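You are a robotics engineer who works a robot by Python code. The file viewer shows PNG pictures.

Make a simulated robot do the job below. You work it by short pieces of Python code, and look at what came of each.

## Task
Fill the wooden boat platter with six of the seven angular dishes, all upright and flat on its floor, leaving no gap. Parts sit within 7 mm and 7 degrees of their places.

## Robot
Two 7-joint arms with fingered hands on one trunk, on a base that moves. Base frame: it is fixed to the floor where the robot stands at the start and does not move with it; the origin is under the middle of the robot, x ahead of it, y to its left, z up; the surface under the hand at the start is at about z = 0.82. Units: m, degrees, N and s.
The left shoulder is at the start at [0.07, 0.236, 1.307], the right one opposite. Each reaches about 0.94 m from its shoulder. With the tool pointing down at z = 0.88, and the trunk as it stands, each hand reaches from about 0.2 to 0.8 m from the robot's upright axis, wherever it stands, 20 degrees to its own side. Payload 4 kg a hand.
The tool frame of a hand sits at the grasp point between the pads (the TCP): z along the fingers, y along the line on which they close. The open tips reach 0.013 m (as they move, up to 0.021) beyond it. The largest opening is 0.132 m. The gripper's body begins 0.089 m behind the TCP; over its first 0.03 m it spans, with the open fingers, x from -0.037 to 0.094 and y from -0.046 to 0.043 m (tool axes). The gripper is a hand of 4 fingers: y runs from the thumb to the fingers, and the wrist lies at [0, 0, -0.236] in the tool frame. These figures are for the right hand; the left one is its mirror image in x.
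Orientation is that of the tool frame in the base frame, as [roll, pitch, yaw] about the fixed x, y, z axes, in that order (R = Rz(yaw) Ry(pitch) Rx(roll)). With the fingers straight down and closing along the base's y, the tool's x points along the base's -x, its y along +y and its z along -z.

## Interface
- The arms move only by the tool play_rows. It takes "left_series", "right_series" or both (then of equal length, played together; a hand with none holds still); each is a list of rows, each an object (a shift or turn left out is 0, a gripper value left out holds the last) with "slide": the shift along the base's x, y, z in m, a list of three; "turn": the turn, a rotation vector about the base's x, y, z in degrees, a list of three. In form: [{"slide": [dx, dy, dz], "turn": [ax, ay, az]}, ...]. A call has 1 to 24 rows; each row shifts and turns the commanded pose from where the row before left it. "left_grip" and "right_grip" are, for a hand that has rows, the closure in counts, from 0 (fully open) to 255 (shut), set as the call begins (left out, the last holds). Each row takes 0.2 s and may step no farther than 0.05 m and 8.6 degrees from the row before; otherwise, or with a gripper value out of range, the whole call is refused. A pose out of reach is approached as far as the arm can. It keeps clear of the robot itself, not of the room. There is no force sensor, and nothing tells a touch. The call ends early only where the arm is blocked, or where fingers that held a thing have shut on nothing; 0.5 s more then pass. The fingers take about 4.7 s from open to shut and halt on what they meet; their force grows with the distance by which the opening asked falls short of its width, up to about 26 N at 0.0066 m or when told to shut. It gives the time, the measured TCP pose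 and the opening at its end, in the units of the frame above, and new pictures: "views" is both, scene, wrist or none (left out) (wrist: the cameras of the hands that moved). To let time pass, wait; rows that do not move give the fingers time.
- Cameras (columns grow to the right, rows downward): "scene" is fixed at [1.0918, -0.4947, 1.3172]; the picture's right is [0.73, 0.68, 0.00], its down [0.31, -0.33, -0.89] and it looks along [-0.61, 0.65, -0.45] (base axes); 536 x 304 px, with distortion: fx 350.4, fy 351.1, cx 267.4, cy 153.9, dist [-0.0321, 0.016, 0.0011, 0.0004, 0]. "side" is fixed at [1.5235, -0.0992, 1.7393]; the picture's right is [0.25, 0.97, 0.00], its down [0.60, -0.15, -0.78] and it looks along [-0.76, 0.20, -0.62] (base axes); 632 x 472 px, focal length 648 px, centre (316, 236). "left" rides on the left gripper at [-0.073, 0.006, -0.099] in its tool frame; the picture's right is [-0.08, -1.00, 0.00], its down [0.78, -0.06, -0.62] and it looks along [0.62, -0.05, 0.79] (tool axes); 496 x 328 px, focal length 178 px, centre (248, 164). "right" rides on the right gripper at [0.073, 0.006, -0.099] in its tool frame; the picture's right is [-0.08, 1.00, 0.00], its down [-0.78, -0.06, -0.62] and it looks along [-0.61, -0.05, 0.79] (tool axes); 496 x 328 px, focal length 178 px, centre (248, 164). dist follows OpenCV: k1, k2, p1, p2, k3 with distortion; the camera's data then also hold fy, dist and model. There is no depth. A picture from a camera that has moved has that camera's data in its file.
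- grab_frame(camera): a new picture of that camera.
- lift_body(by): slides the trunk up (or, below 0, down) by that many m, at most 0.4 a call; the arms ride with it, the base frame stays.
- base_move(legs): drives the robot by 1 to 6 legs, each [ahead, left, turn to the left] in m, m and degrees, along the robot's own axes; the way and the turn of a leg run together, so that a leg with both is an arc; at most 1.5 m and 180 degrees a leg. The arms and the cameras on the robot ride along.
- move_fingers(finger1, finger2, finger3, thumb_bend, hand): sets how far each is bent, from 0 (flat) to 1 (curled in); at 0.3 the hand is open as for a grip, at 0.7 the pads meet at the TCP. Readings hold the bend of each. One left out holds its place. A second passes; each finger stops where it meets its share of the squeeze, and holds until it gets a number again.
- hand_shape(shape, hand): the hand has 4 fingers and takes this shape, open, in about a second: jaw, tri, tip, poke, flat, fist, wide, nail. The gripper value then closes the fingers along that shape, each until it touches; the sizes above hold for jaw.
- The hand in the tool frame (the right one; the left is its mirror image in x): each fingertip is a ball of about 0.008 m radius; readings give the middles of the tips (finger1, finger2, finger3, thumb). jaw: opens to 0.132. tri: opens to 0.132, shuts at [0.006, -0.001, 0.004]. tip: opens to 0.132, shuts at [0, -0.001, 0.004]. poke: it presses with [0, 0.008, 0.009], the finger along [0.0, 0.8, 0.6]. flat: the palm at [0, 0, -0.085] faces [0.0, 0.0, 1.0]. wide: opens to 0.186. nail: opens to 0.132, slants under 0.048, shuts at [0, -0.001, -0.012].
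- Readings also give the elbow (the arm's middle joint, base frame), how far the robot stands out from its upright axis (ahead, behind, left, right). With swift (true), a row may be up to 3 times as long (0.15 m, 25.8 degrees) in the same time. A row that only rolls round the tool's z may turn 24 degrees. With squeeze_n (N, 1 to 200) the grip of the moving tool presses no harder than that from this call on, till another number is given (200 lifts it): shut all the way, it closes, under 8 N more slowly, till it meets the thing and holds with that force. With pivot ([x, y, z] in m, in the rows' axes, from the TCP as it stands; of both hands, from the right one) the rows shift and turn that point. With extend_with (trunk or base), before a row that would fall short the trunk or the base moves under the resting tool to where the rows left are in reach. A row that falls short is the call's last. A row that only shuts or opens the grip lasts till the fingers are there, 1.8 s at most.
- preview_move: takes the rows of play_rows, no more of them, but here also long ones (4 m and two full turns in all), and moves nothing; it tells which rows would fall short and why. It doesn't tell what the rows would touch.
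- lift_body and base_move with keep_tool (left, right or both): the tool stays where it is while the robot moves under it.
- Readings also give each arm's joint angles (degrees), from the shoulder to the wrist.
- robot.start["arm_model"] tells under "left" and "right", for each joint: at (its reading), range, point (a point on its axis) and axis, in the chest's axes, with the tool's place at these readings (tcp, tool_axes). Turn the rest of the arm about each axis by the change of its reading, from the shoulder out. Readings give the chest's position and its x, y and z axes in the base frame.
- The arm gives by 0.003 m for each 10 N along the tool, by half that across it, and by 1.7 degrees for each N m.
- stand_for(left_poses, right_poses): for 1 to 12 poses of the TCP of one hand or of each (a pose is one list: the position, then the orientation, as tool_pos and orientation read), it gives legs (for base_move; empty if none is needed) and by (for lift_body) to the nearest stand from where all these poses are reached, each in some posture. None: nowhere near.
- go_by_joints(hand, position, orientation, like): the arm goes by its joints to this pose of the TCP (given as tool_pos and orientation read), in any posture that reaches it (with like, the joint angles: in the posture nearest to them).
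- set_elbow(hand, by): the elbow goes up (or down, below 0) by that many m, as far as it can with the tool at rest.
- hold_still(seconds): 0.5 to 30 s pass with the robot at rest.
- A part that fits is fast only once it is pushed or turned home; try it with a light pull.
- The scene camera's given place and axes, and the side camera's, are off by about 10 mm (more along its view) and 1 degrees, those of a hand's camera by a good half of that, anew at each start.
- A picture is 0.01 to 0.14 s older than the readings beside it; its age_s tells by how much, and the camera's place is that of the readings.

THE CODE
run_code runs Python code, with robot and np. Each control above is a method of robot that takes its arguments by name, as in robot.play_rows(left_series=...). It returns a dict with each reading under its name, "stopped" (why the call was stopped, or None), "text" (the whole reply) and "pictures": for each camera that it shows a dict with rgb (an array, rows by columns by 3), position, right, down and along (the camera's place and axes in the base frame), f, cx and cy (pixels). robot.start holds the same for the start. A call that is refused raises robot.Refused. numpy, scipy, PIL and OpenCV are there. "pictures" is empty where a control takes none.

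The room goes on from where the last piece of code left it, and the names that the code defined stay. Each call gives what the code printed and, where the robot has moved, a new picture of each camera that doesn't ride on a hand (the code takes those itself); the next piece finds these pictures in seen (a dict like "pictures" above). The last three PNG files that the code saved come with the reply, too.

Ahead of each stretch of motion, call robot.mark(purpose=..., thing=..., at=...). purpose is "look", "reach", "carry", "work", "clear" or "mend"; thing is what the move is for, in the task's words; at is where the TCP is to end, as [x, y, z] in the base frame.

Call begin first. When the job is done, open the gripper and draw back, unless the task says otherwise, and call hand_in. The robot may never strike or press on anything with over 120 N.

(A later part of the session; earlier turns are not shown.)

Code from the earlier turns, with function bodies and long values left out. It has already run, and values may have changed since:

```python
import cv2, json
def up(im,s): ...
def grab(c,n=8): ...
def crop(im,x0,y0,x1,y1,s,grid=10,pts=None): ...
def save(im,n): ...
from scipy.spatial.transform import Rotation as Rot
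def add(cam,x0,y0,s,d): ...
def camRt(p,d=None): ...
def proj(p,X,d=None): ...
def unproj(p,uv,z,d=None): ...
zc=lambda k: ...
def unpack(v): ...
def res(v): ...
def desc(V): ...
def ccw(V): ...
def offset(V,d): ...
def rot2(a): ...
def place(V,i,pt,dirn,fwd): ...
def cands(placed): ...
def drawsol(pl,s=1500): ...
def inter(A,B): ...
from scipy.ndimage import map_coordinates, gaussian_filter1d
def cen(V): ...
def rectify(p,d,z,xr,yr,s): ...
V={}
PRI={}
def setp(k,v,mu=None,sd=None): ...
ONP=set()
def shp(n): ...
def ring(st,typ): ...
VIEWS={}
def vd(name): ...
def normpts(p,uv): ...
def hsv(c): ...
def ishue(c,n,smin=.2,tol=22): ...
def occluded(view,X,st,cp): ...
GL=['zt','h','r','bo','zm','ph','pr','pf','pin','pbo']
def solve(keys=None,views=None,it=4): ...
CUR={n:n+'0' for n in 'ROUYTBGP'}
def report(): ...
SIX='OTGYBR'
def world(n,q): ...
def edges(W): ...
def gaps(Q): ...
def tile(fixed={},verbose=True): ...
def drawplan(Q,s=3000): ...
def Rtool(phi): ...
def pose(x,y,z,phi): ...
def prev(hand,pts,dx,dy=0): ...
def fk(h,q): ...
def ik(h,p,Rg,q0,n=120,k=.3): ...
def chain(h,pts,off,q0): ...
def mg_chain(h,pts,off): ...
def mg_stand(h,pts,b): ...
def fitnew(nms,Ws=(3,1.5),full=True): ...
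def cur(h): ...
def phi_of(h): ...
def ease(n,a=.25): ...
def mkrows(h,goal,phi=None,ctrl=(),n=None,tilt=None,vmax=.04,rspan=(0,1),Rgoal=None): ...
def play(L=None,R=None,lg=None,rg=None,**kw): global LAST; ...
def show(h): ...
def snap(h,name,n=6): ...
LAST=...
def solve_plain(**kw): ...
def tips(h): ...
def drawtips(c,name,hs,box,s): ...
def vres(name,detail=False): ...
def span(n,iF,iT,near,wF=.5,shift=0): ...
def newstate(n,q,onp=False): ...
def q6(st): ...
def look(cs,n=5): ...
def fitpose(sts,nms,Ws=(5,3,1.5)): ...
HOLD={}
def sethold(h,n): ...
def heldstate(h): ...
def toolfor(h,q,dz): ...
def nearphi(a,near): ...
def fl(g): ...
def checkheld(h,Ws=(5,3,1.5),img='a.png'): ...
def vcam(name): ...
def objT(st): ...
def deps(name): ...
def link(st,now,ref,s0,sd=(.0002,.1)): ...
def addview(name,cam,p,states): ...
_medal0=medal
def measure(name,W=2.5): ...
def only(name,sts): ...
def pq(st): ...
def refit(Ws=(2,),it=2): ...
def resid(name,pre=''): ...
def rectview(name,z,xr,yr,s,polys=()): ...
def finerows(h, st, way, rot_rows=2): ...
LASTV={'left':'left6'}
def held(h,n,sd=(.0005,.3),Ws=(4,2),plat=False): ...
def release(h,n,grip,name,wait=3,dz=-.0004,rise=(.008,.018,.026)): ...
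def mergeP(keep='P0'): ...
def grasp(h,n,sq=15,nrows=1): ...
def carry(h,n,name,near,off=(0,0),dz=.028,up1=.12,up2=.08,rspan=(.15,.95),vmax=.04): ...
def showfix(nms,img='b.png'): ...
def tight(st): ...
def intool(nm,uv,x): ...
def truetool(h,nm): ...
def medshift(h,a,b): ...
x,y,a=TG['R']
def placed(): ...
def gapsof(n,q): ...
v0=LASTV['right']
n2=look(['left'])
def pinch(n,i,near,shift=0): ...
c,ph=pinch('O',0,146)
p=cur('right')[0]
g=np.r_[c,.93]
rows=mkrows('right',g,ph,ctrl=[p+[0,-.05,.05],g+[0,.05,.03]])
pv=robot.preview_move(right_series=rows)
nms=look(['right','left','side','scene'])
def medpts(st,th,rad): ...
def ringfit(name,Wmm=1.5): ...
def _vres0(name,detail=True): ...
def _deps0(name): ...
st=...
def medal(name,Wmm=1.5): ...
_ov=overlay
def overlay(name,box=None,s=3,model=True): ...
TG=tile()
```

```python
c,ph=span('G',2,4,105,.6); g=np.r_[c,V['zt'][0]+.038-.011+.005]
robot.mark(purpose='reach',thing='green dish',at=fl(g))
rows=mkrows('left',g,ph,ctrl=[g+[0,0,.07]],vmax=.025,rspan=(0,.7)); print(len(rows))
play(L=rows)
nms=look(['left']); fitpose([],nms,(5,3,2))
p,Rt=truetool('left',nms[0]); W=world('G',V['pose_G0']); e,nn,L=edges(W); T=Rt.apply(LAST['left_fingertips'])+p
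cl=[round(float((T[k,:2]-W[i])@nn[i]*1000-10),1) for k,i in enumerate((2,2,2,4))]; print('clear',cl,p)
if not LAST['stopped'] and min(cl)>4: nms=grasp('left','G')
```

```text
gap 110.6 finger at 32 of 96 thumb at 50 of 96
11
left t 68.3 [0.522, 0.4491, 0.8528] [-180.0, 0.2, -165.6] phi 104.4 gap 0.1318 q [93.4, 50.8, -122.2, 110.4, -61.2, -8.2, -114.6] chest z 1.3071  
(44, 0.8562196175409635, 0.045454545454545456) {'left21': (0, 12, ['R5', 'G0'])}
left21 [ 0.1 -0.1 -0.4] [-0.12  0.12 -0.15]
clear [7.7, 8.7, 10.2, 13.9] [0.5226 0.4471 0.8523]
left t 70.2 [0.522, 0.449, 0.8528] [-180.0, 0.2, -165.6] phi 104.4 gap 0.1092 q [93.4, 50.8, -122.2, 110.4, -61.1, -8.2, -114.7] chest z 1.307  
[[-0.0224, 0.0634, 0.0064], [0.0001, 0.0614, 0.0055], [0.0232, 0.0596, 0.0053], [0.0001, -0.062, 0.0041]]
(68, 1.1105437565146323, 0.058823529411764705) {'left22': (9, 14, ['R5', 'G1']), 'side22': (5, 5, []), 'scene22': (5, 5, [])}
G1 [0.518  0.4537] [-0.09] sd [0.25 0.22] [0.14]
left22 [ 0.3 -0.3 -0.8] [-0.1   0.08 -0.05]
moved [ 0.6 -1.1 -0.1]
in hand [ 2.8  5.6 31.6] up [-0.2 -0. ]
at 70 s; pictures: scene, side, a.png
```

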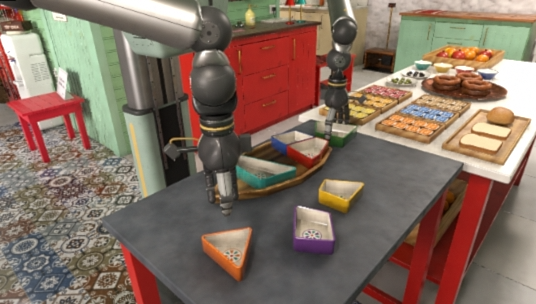

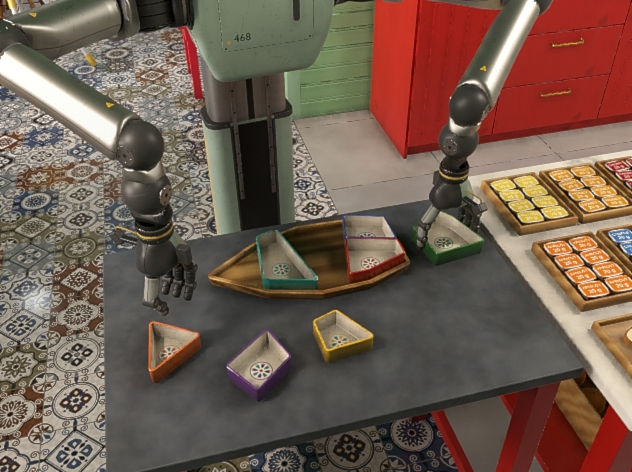

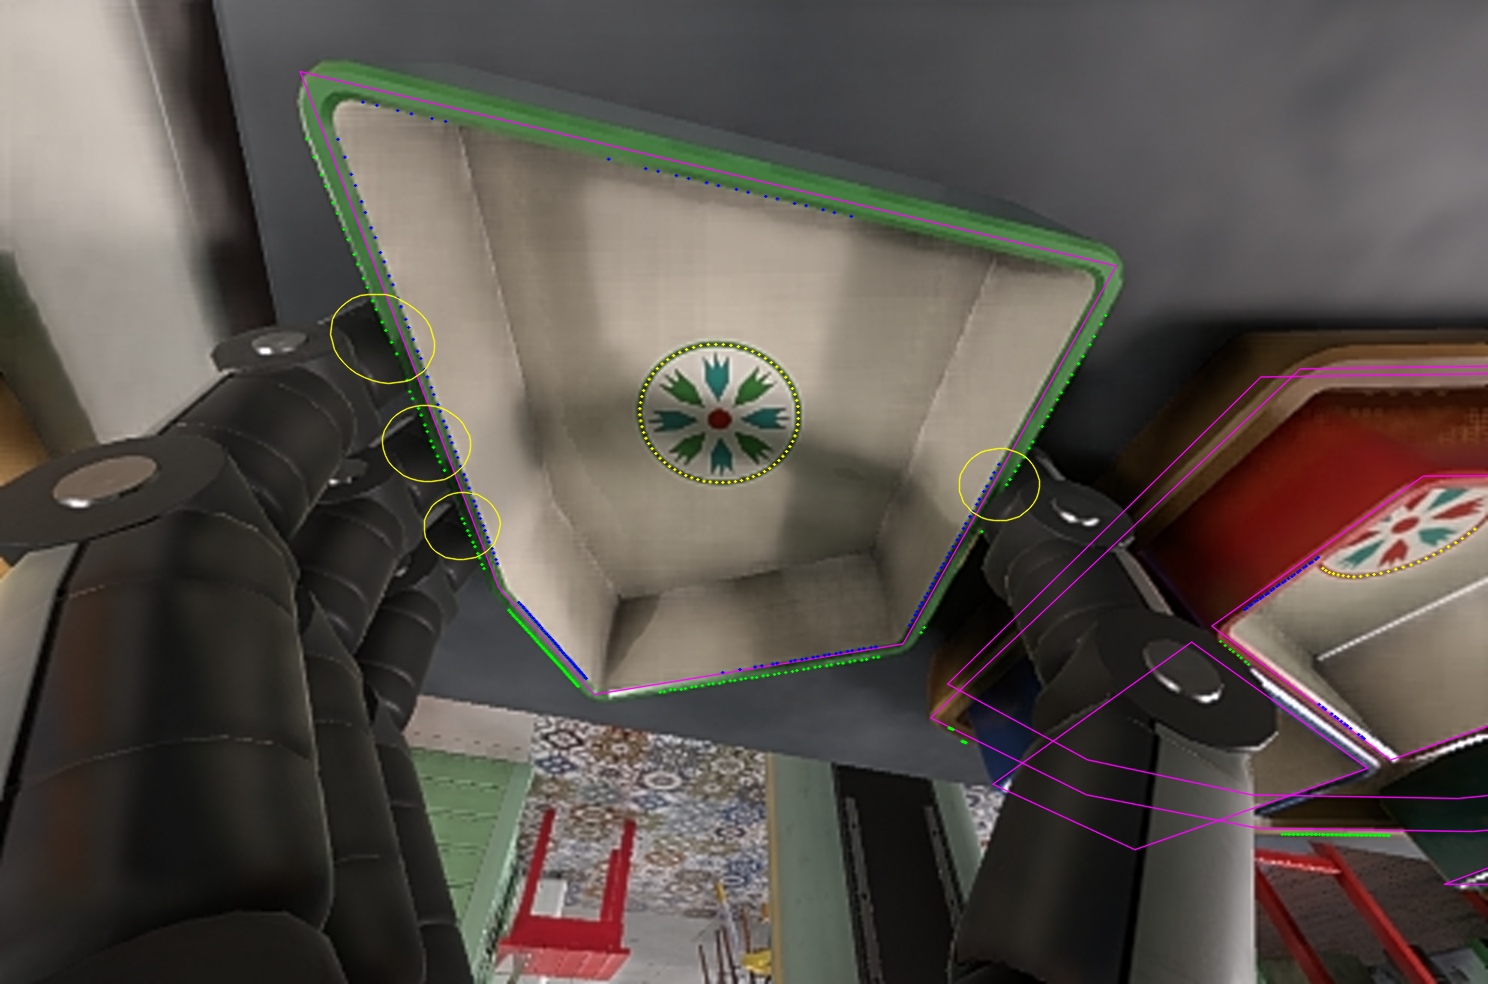

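```python
def pathclear(h,rows):
    n,Rh,th=HOLD[h]; p,R=cur(h); out=[]
    for r in rows:
        m=9
        for k in range(3):
            p=p+np.array(r['slide'])/3; R=Rot.from_rotvec(np.array(r.get('turn',[0,0,0]))/3,degrees=True)*R
            S=offset(shp(n),.01); X=(R*Rh).apply(np.c_[S,0*S[:,0]])+p+R.apply(th)
            for o in 'ROUYTBGP':
                if o==n: continue
                G=ring(CUR[o],'out')
                if inter(ccw(X[:,:2]),ccw(offset(G[:,:2],.002)))>0: m=min(m,X[:,2].min()-G[0,2]-.002)
        out.append(None if m==9 else round(m*1000))
    return out
def carry(h,n,name,near,off=(0,0),dz=.047,up1=.12,up2=.08,rspan=(.15,.95),vmax=.04,minclear=5):
    q=TG[n]+np.r_[off,0]; g0,_,_=toolfor(h,TG[n],0); g,Rg,ph=toolfor(h,q,dz); p=cur(h)[0]
    rows=mkrows(h,g,nearphi(ph,near),ctrl=[p+[0,0,up1],g+[0,0,up2]],Rgoal=Rg,rspan=rspan,vmax=vmax)
    pv=robot.preview_move(**{h+'_series':rows}); pc=pathclear(h,rows); print(len(rows),pv['text'].split('\n')[0],pc)
    if not pv['text'].startswith('every row') or min(a for a in pc if a is not None)<minclear: return False
    robot.mark(purpose='carry',thing=name,at=fl(g0))
    play(**{h[0].upper():rows}); return True
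v0=LASTV['left']
if carry('left','G','green dish',175,off=(.0015,0),up1=.16,up2=.05,rspan=(.2,.9),vmax=.035):
    nms=held('left','G',sd=(.001,1),Ws=(5,3,2)); print('medallion shift px',medshift('left',v0,nms[0]))
    refit(); TG=tile(verbose=False); pq(CUR['G']); print(TG['G'][:2],np.degrees(TG['G'][2])); gapsof('G',q6(CUR['G'])[[0,1,5]]); gapsof('G',TG['G'])
    save(overlay(nms[0]),'a.png'); showfix(nms)
```

```text
15 every row is in reach [None, None, None, None, 36, 40, 52, 57, 58, 54, 47, 36, 24, 13, 9]
left t 74.4 [0.4639, 0.1707, 0.9092] [179.7, 0.1, -95.7] phi 174.3 gap 0.1075 q [95.3, 10.6, -111.6, 118.0, -69.4, -4.8, 4.0] chest z 1.3068  
(90, 1.0064199342080875, 0.022222222222222223) ['left23', 'side23', 'scene23'] slip [ 0.3 -0.1 -0.1] [-0.33 -0.05  0.29] v [-0.2  0.  -0.9] [ 0.05 -0.1  -0.06]
G2 [0.4568 0.1694 0.8786] [ 0.17  0.06 70.17] above floor 47.6
in hand [ 2.   6.8 30.6] up [-0.12  0.12]
target [0.4571 0.1713] 70.09
medallion shift px [ 0.29 -0.06]
(2404, 0.6717510405134214, 0.048252911813643926) 17.682888507843018
scene [10.2  1.9 -8.5] [ 0.12 -0.71  1.08] [0.07 0.01] sd [1.  0.8 0.8]
side [ 5.8 -3.   3.9] [-0.49 -0.31  0.57] [0.05 0.05] sd [1.2 0.9 0.9]
left [ 3.6 -0.3 10.6] [-0.31  0.15 -0.09] [0.14 0.19] sd [0.3 0.4 0.4]
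right [-5.1  2.4  5.1] [-0.08 -0.39  0.54] [0.21 0.44] sd [0.3 0.4 0.5]
{'zt': (821.1, 0.5), 'h': (35.8, 0.2), 'r': (2.0, 0.0), 'bo': (-0.9, 0.2), 'zm': (5.0, 0.2), 'ph': (21.6, 0.3), 'pr': (2.0, 0.4), 'pf': (9.8, 0.1), 'pin': (-7.8, 0.4), 'pbo': (-2.6, 0.5), 'cin': (1.5, 0.1)}
centre-line gaps (rim, dish) mm [10.3216  6.8307] rms 0.289305823794422
G2 [0.4565 0.1696 0.8786] [ 0.3  -0.04 70.11] above floor 47.7
[0.4571 0.1714] 69.99871938505666
{'T4G0': [5.7, 5.6], 'G3B3': [8.9, 9.0], 'G3R0': [9.3, 9.1], 'G1P1': [9.4, 9.2], 'G2P2': [9.8, 9.9]}
{'T4G0': [7.3, 7.0], 'G3B3': [7.0, 7.3], 'G3R0': [7.5, 7.4], 'G1P1': [10.4, 10.2], 'G2P2': [10.3, 10.6]}
at 74 s; pictures: scene, side, a.png, b.png
```

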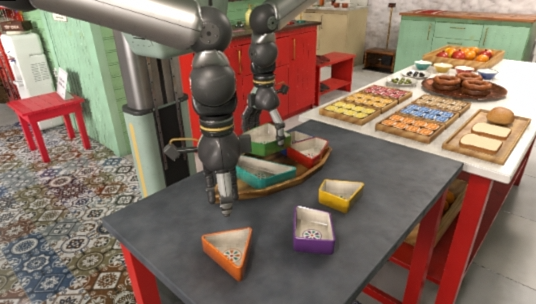

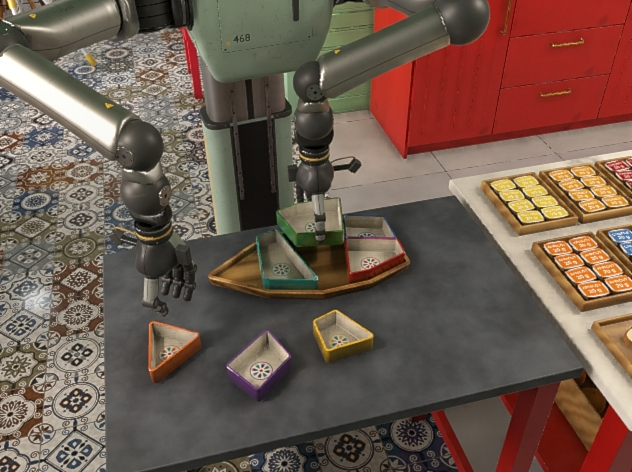

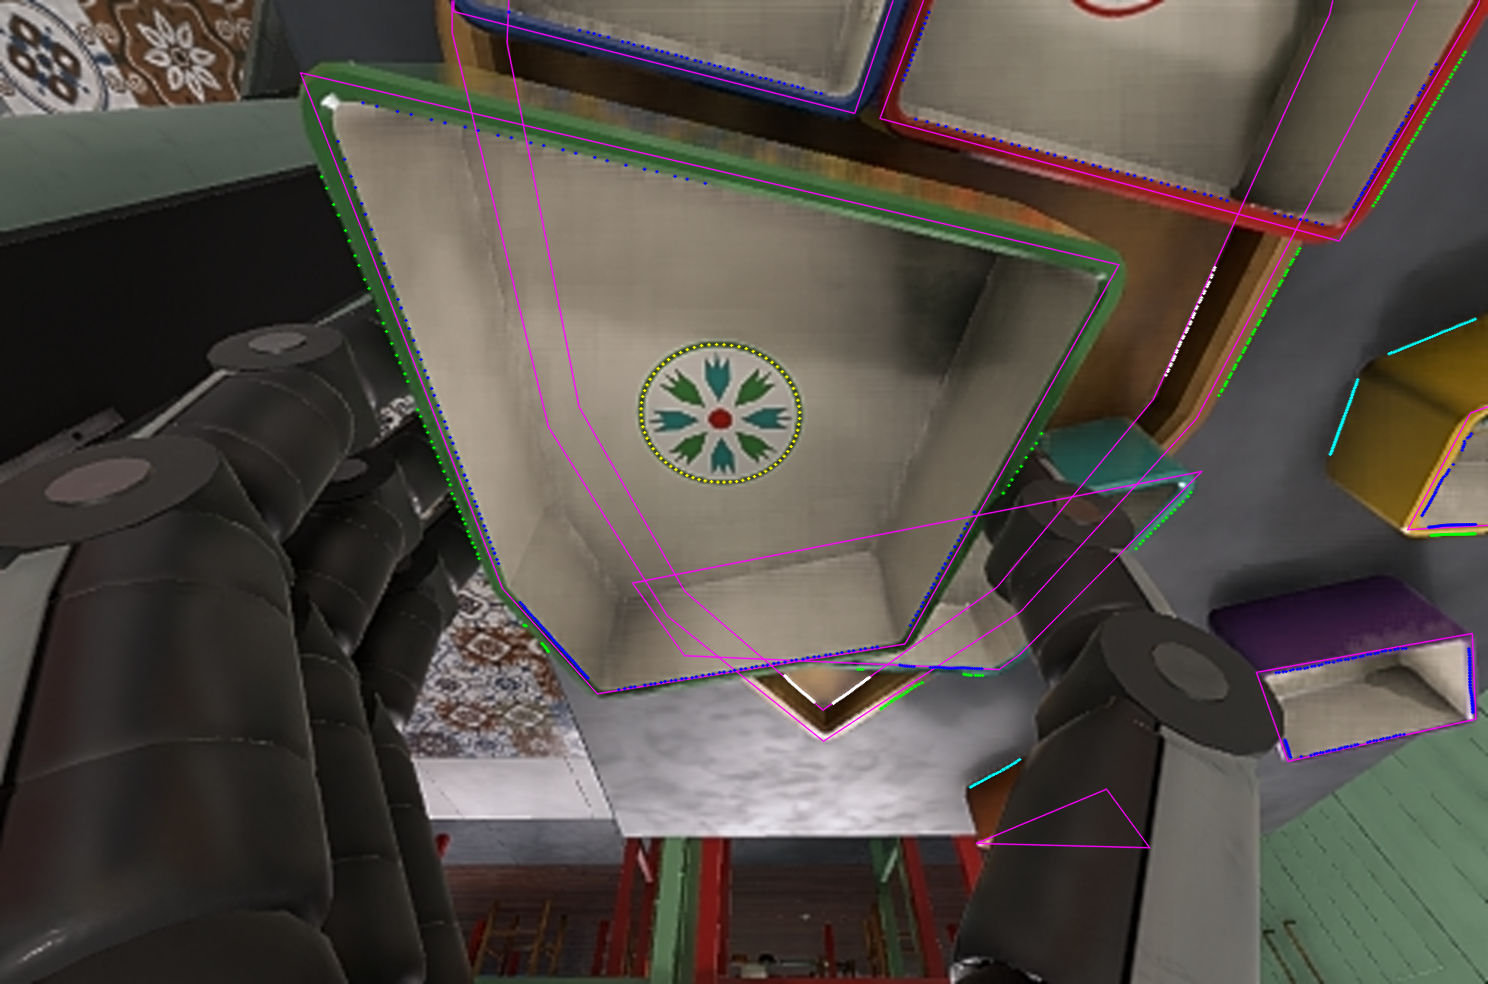

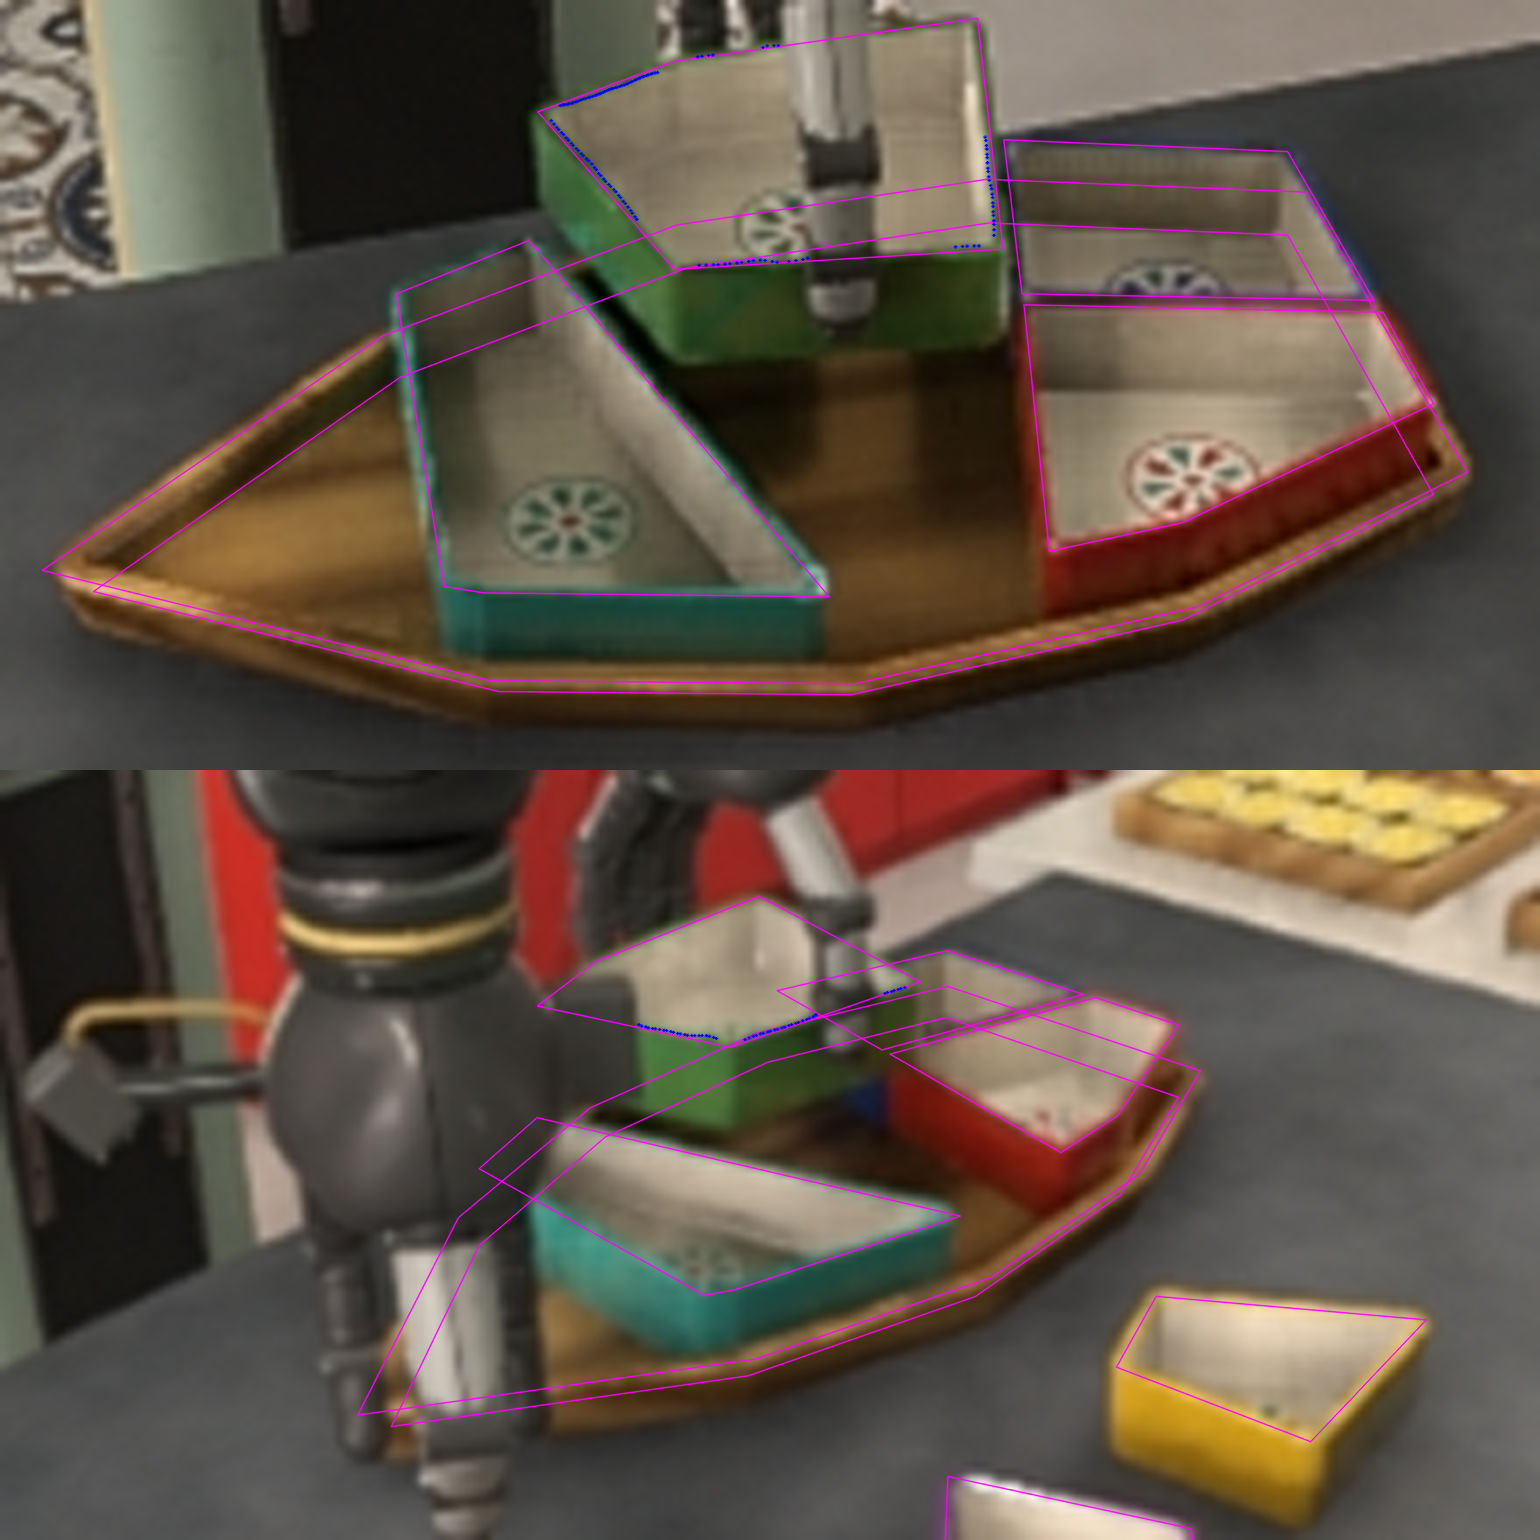

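```python
x,y,a=TG['G']
rows=finerows('left',CUR['G'],([(x+.001,y-.0004,.045),(x+.002,y,.041),(x+.002,y,.034),(x+.002,y,.025),(x+.002,y,.016),(x+.002,y,.009),(x+.0015,y,.004),(x+.0005,y,.0015),(x-.0003,y,.0007),(x-.0003,y,-.0002)],a))
play(L=rows); v0=LASTV['left']
nms=held('left','G',sd=(.0003,.2),plat=True); save(overlay(nms[0]),'a.png'); showfix(nms); print('medallion shift px',medshift('left',v0,nms[0]))
gapsof('G',q6(CUR['G'])[[0,1,5]])
```

```text
left t 76.7 [0.4633, 0.1747, 0.8624] [-179.7, 0.2, -95.5] phi 174.5 gap 0.1074 q [90.1, 9.9, -115.7, 114.4, -66.5, -10.7, 0.8] chest z 1.3069  
(80, 0.5993996616416133, 0.0) ['left24', 'side24', 'scene24'] slip [ 0.1 -0.1  0.3] [ 0.04  0.26 -0.06] v [ 0.4  1.  -0.7] [-0.06 -0.11 -0.12]
G3 [0.4563 0.1729 0.8316] [-0.23  0.12 70.1 ] above floor 0.6
in hand [ 2.5  7.  30.8] up [-0.37 -0.1 ]
platter [ 0.44 -0.17 -0.04]
target [0.4571 0.1714] 70.0
medallion shift px [0.08 0.41]
{'T4G0': [8.9, 8.8], 'G3B3': [5.8, 5.9], 'G3R0': [6.1, 5.9], 'G1P1': [9.8, 9.6], 'G2P2': [9.1, 9.1]}
at 77 s; pictures: scene, side, a.png, b.png
```

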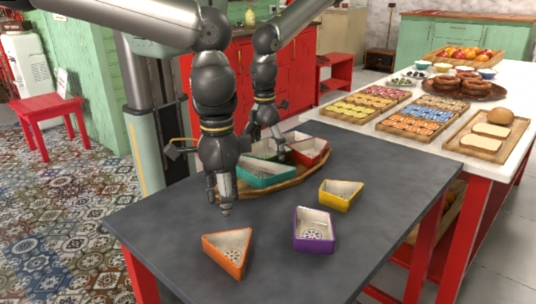

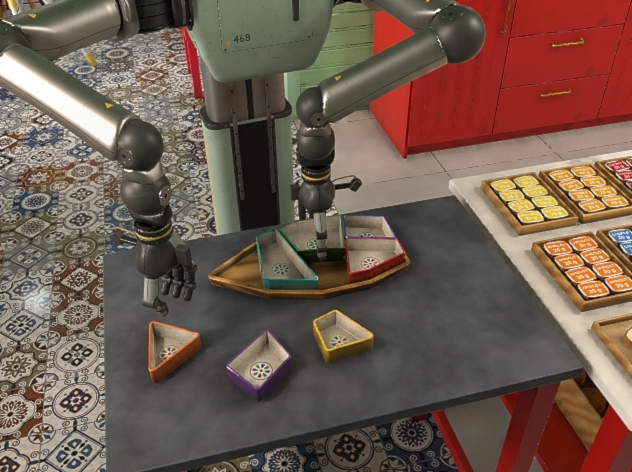

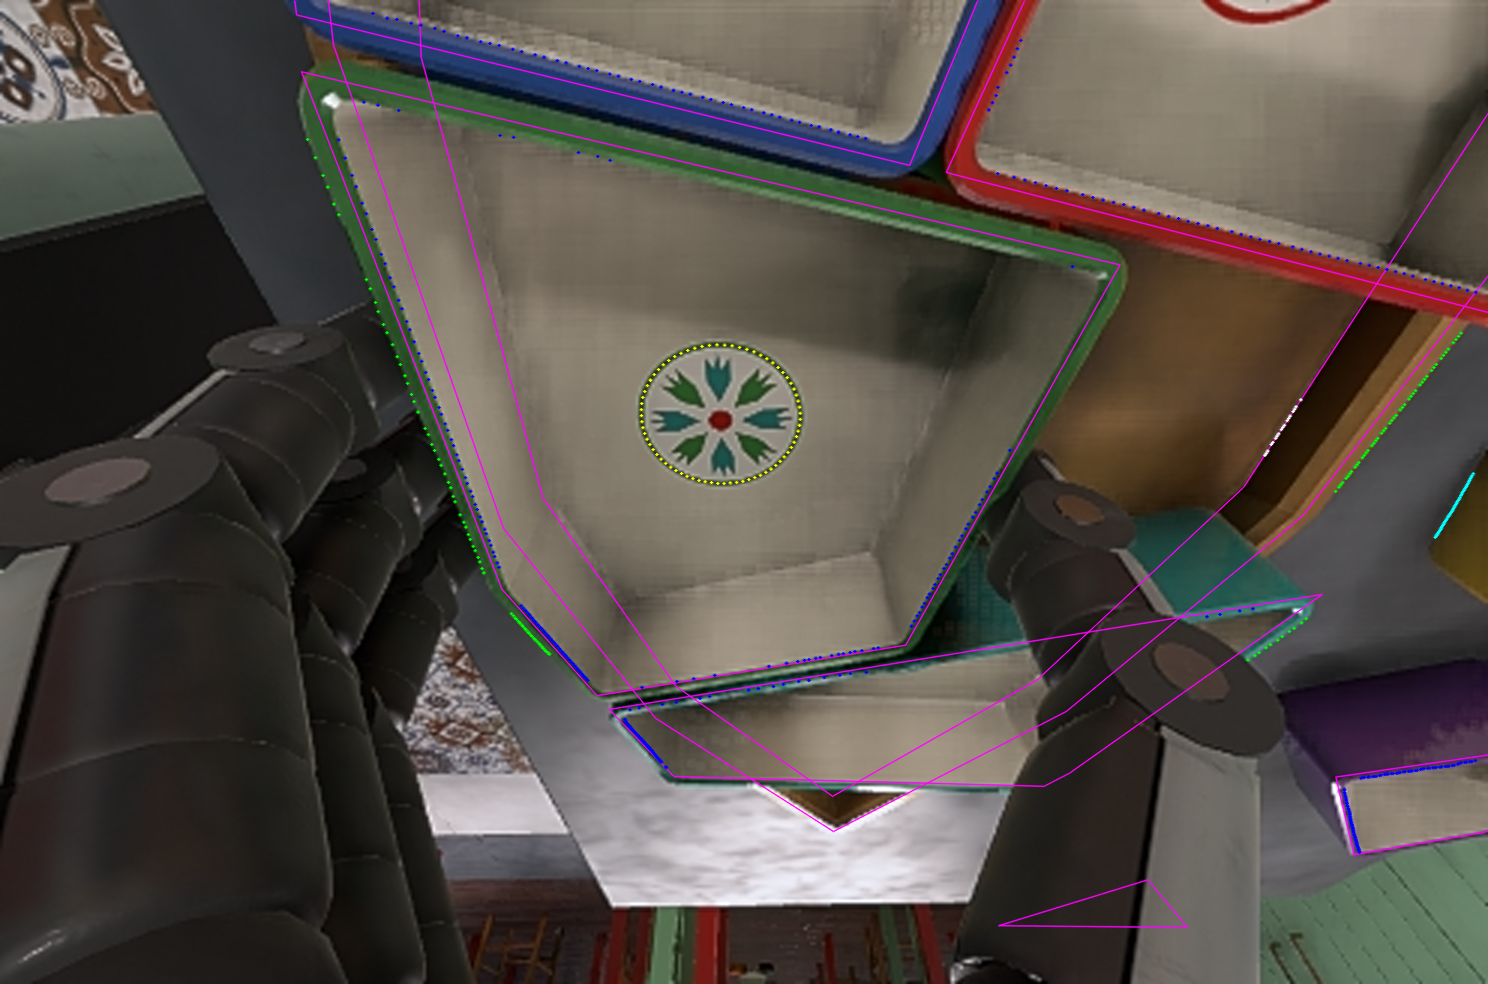

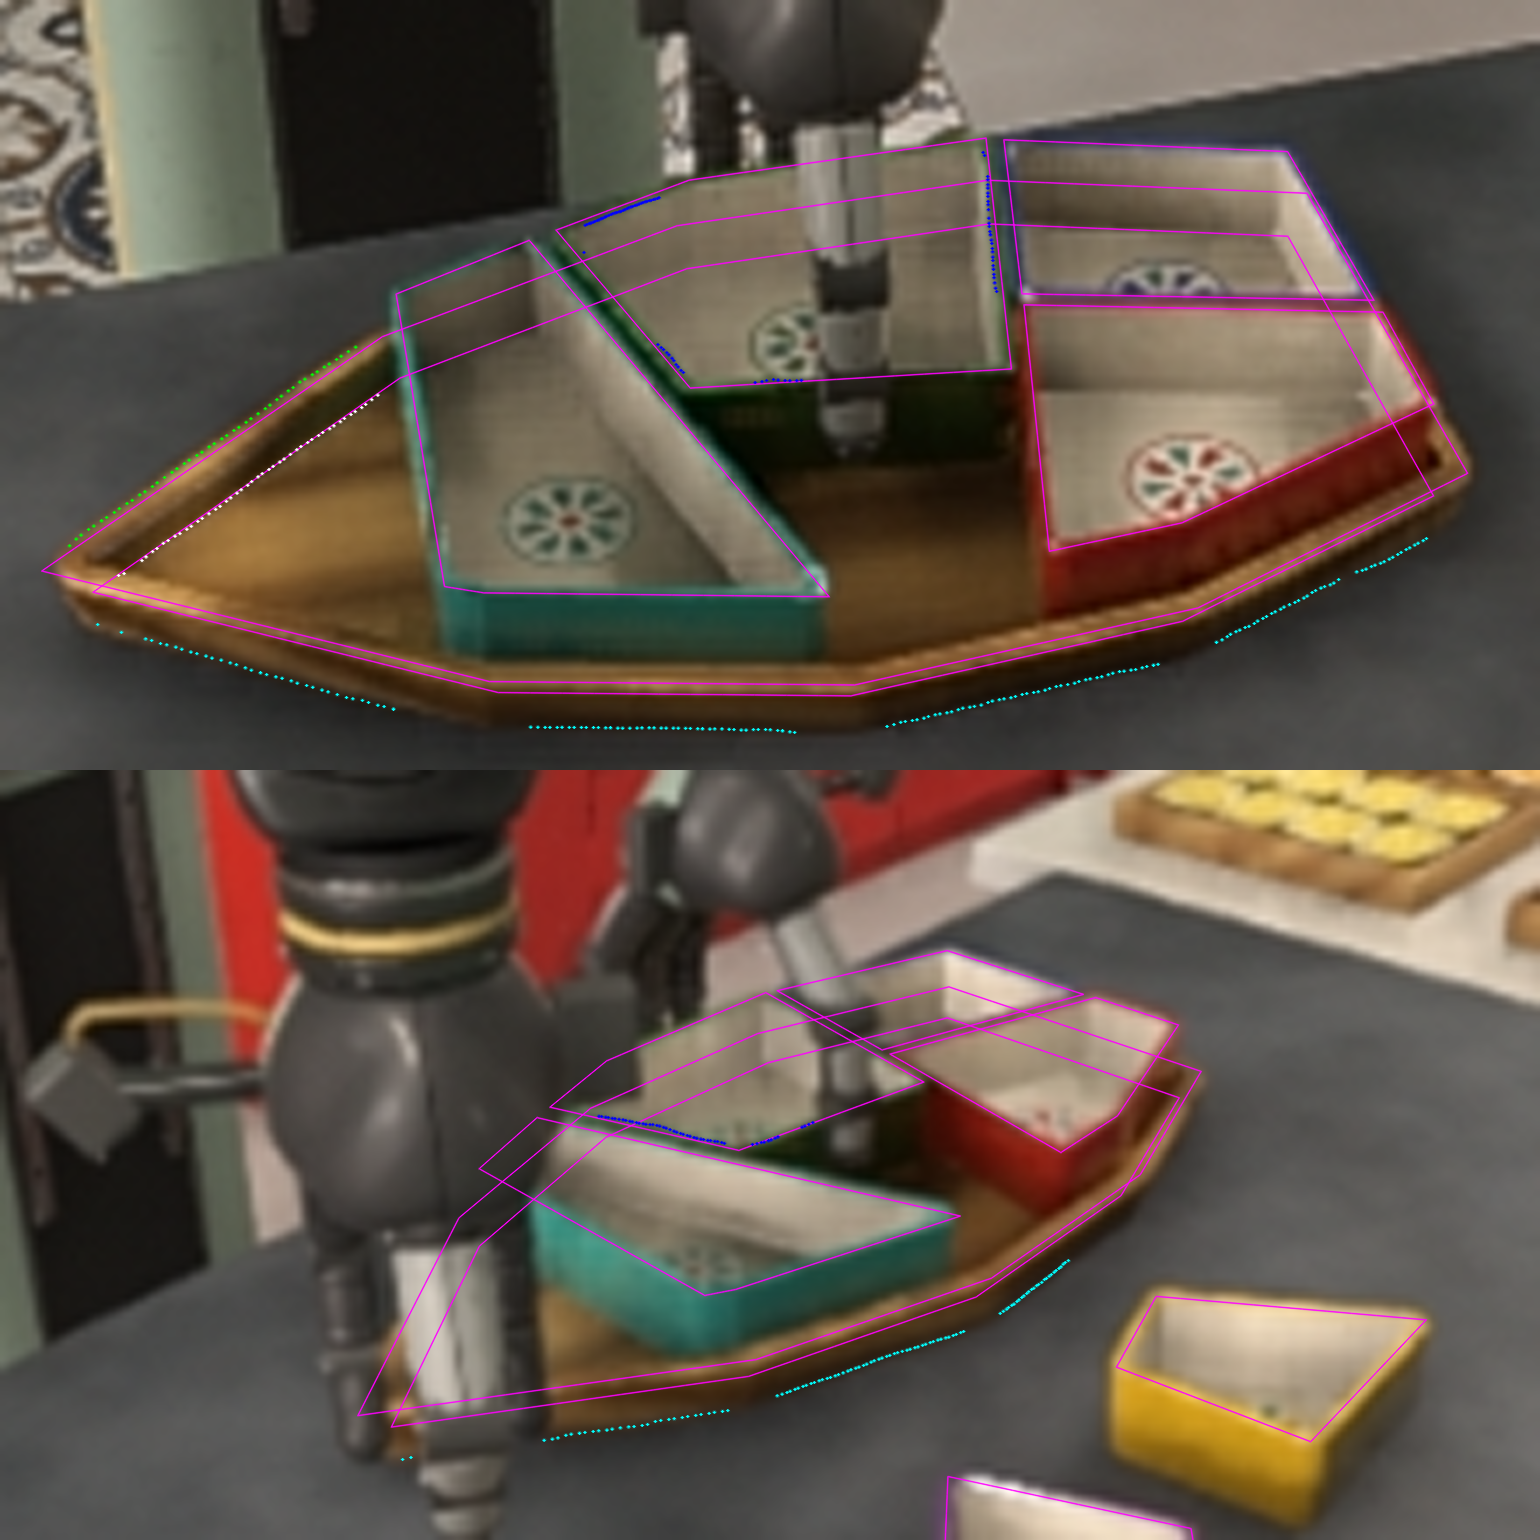

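```python
mergeP()
st=release('left','G',0,'green dish',wait=2,dz=-.0006)
c,ph=pinch('Y',0,199); p=cur('left')[0]; g=np.r_[c,.93]
rows=mkrows('left',g,ph,ctrl=[p+[.02,0,.04],g+[-.04,0,.02]],n=15)
pv=robot.preview_move(left_series=rows); print(len(rows),pv['text'].split('\n')[0])
robot.mark(purpose='reach',thing='yellow dish',at=fl(g))
if pv['text'].startswith('every row'): play(L=rows,lg=200)
nms=look(['left','side','scene'])
for m in nms[1:]: only(m,[st])
fitpose([st],nms,(5,3,2)); refit(); TG=tile(); gapsof('G',V['pose_'+st]); gapsof('Y',TG['Y']); gapsof('O',TG['O'])
for n in 'YO': print(n,[np.round(x,1) for x in desc(shp(n))])
print(pinch('Y',0,199),pinch('O',0,146))
save(drawtips(overlay(nms[0]),nms[0],['left'],(0,0),3),'a.png')
```

```text
left t 79.3 [0.4632, 0.1743, 0.9116] [-179.9, 0.2, -95.5] phi 174.5 gap 0.132 q [95.8, 11.2, -111.7, 119.0, -69.4, -5.1, 4.3] chest z 1.3073  
pinch at 26 of 50
15 every row is in reach
left t 82.7 [0.6959, 0.1304, 0.9316] [179.8, -0.1, -71.3] phi 198.7 gap 0.0279 q [95.4, -7.0, -114.8, 58.7, -70.2, 17.6, -9.4] chest z 1.3045  
(66, 1.109837391922809, 0.13636363636363635) {'left25': (0, 20, ['U0', 'Y0', 'T5']), 'side25': (2, 2, []), 'scene25': (2, 2, [])}
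G4 [0.4569 0.1696] [70.27] sd [0.67 0.41] [1.]
left25 [-0.3 -1.8  0.7] [-0.14 -0.07 -0.09]
(2520, 0.6776279874511313, 0.049206349206349205) 20.71130084991455
scene [ 9.6  1.9 -8.3] [ 0.12 -0.68  1.07] [0.04 0.02] sd [1.  0.8 0.7]
side [ 5.7 -2.9  3.8] [-0.49 -0.31  0.58] [0.05 0.05] sd [1.1 0.9 0.8]
left [ 3.6 -0.4 10.6] [-0.32  0.15 -0.09] [0.15 0.18] sd [0.3 0.4 0.4]
right [-5.1  2.4  5. ] [-0.07 -0.39  0.56] [0.2  0.45] sd [0.3 0.4 0.5]
{'zt': (821.1, 0.5), 'h': (35.9, 0.2), 'r': (2.0, 0.0), 'bo': (-1.0, 0.2), 'zm': (5.1, 0.2), 'ph': (21.7, 0.3), 'pr': (2.1, 0.4), 'pf': (9.8, 0.1), 'pin': (-7.7, 0.4), 'pbo': (-2.7, 0.5), 'cin': (1.5, 0.1)}
centre-line gaps (rim, dish) mm [10.3858  6.7357] rms 0.2714017720402625
{'O2T2': [6.9, 6.8], 'O0P8': [10.5, 10.4], 'O1P0': [10.3, 10.6], 'T4G0': [7.0, 6.6], 'T4Y1': [6.6, 7.0], 'T0P7': [10.3, 10.7], 'T3P1': [11.1, 9.9], 'G4Y2': [7.1, 6.6], 'G3B3': [6.6, 7.1], 'G3R0': [6.6, 6.7], 'G1P1': [10.5, 10.2], 'G2P2': [10.5, 10.6], 'Y3R0': [6.8, 6.8], 'Y0P6': [10.5, 10.4], 'B2R1': [6.3, 6.3], 'B0P3': [9.9, 10.0], 'B1P4': [10.8, 10.4], 'R2P4': [10.5, 10.7], 'R3P5': [9.8, 10.4], 'R4P6': [10.2, 10.2]}
{'T4G0': [5.6, 5.4], 'G3B3': [9.1, 9.1], 'G3R0': [9.2, 9.0], 'G1P1': [9.8, 9.4], 'G2P2': [10.2, 9.9]}
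{'T4Y1': [6.8, 6.8], 'G4Y2': [7.4, 6.6], 'Y3R0': [7.4, 7.0], 'Y0P6': [10.5, 10.4]}
{'O2T2': [6.4, 6.7], 'O0P8': [10.5, 10.4], 'O1P0': [10.3, 10.6]}
Y [array([50.6, 94.9, 92.7, 74.2]), array([105.3, 102.2,  64.6,  87.9]), np.float64(-57.9)]
O [array([102.2, 114.9, 123. ]), array([60.5, 68.7, 50.8]), np.float64(-54.7)]
pinch at 27 of 51
pinch at 54 of 102
(array([0.6945, 0.1309]), np.float64(199.01446438914695)) (array([ 0.6539, -0.1436]), np.float64(146.93107064602475))
at 83 s; pictures: scene, side, a.png
```

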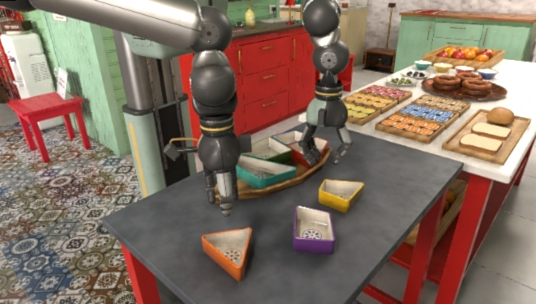

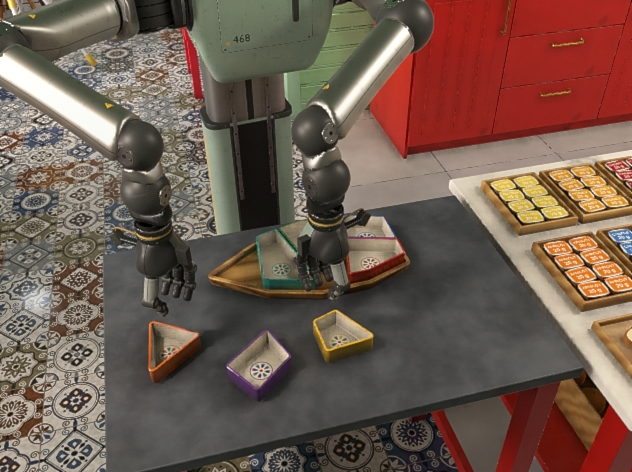

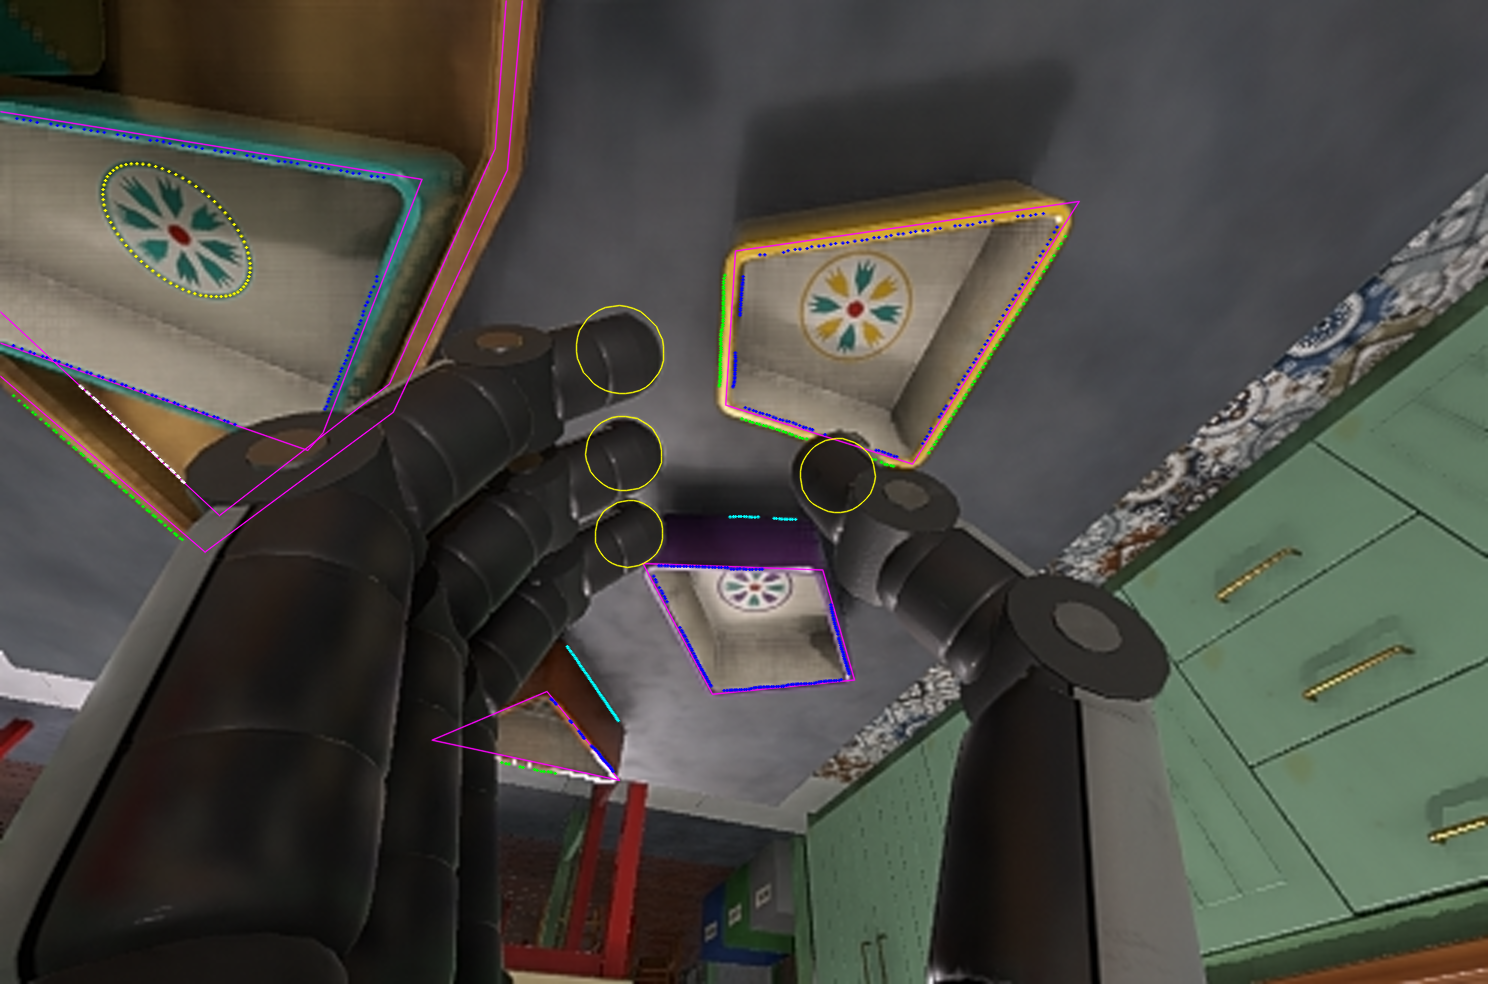

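```python
setp('mr_Y',[.0198],sd=.0003); setp('mr_U',[.0198],sd=.0003)
setp('pose_G4',q6('G3')[[0,1,5]],sd=[.0004,.0004,.004])
c,ph=pinch('O',0,146); g=np.r_[c,V['zt'][0]+.038-.011+.005]
p,Rt=truetool('right','right20'); print(p,cur('right')[0])
robot.mark(purpose='reach',thing='orange dish',at=fl(g))
play(R=mkrows('right',g+(cur('right')[0]-p)*.7,ph,vmax=.025))
nms=look(['right']); fitpose([],nms,(5,3,2))
p,Rt=truetool('right',nms[0]); W=world('O',V['pose_O0']); e,nn,L=edges(W); T=Rt.apply(LAST['right_fingertips'])+p
cl=[round(float((T[k,:2]-W[0])@nn[0]*1000),1) for k in range(4)]; print('offs',cl,p,(p[:2]-W[0])@e[0])
if not LAST['stopped'] and min(np.abs(cl))>15: nms=grasp('right','O',sq=26)
```

```text
pinch at 54 of 102
[ 0.6552 -0.1457  0.9296] [ 0.6551 -0.1469  0.9304]
right t 84.2 [0.6523, -0.1431, 0.8523] [179.7, 0.3, -123.0] phi 147.0 gap 0.0287 q [91.6, 48.3, -118.8, 94.5, -62.2, -1.0, -5.4] chest z 1.3068  
(42, 1.024292469148575, 0.047619047619047616) {'right26': (0, 17, ['O0'])}
right26 [-0.5  0.1  1.1] [-0.1   0.04 -0.23]
offs [22.5, 22.0, 22.1, -24.4] [ 0.6539 -0.1427  0.8505] 0.05503359342267263
right t 86.7 [0.6522, -0.1425, 0.8523] [179.7, 0.3, -123.0] phi 147.0 gap 0.0026 q [91.6, 48.2, -118.7, 94.4, -62.2, -0.9, -5.3] chest z 1.3068  
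[[0.0228, 0.0069, 0.0042], [0.0, 0.0056, 0.004], [-0.0225, 0.0054, 0.0059], [0.0006, -0.0101, 0.0017]]
(68, 1.236548114107526, 0.08823529411764706) {'right27': (3, 16, ['O1']), 'side27': (6, 6, ['O1']), 'scene27': (5, 5, ['O1'])}
O1 [ 0.6802 -0.1592] [-1.08] sd [0.17 0.13] [0.18]
right27 [ 0.7 -0.4  1.1] [-0.13 -0.07 -0.11]
moved [-0.6 -0.  -1.1]
in hand [ -1.1 -32.8  31.1] up [-0.3  0.3]
at 87 s; pictures: scene, side, a.png
```

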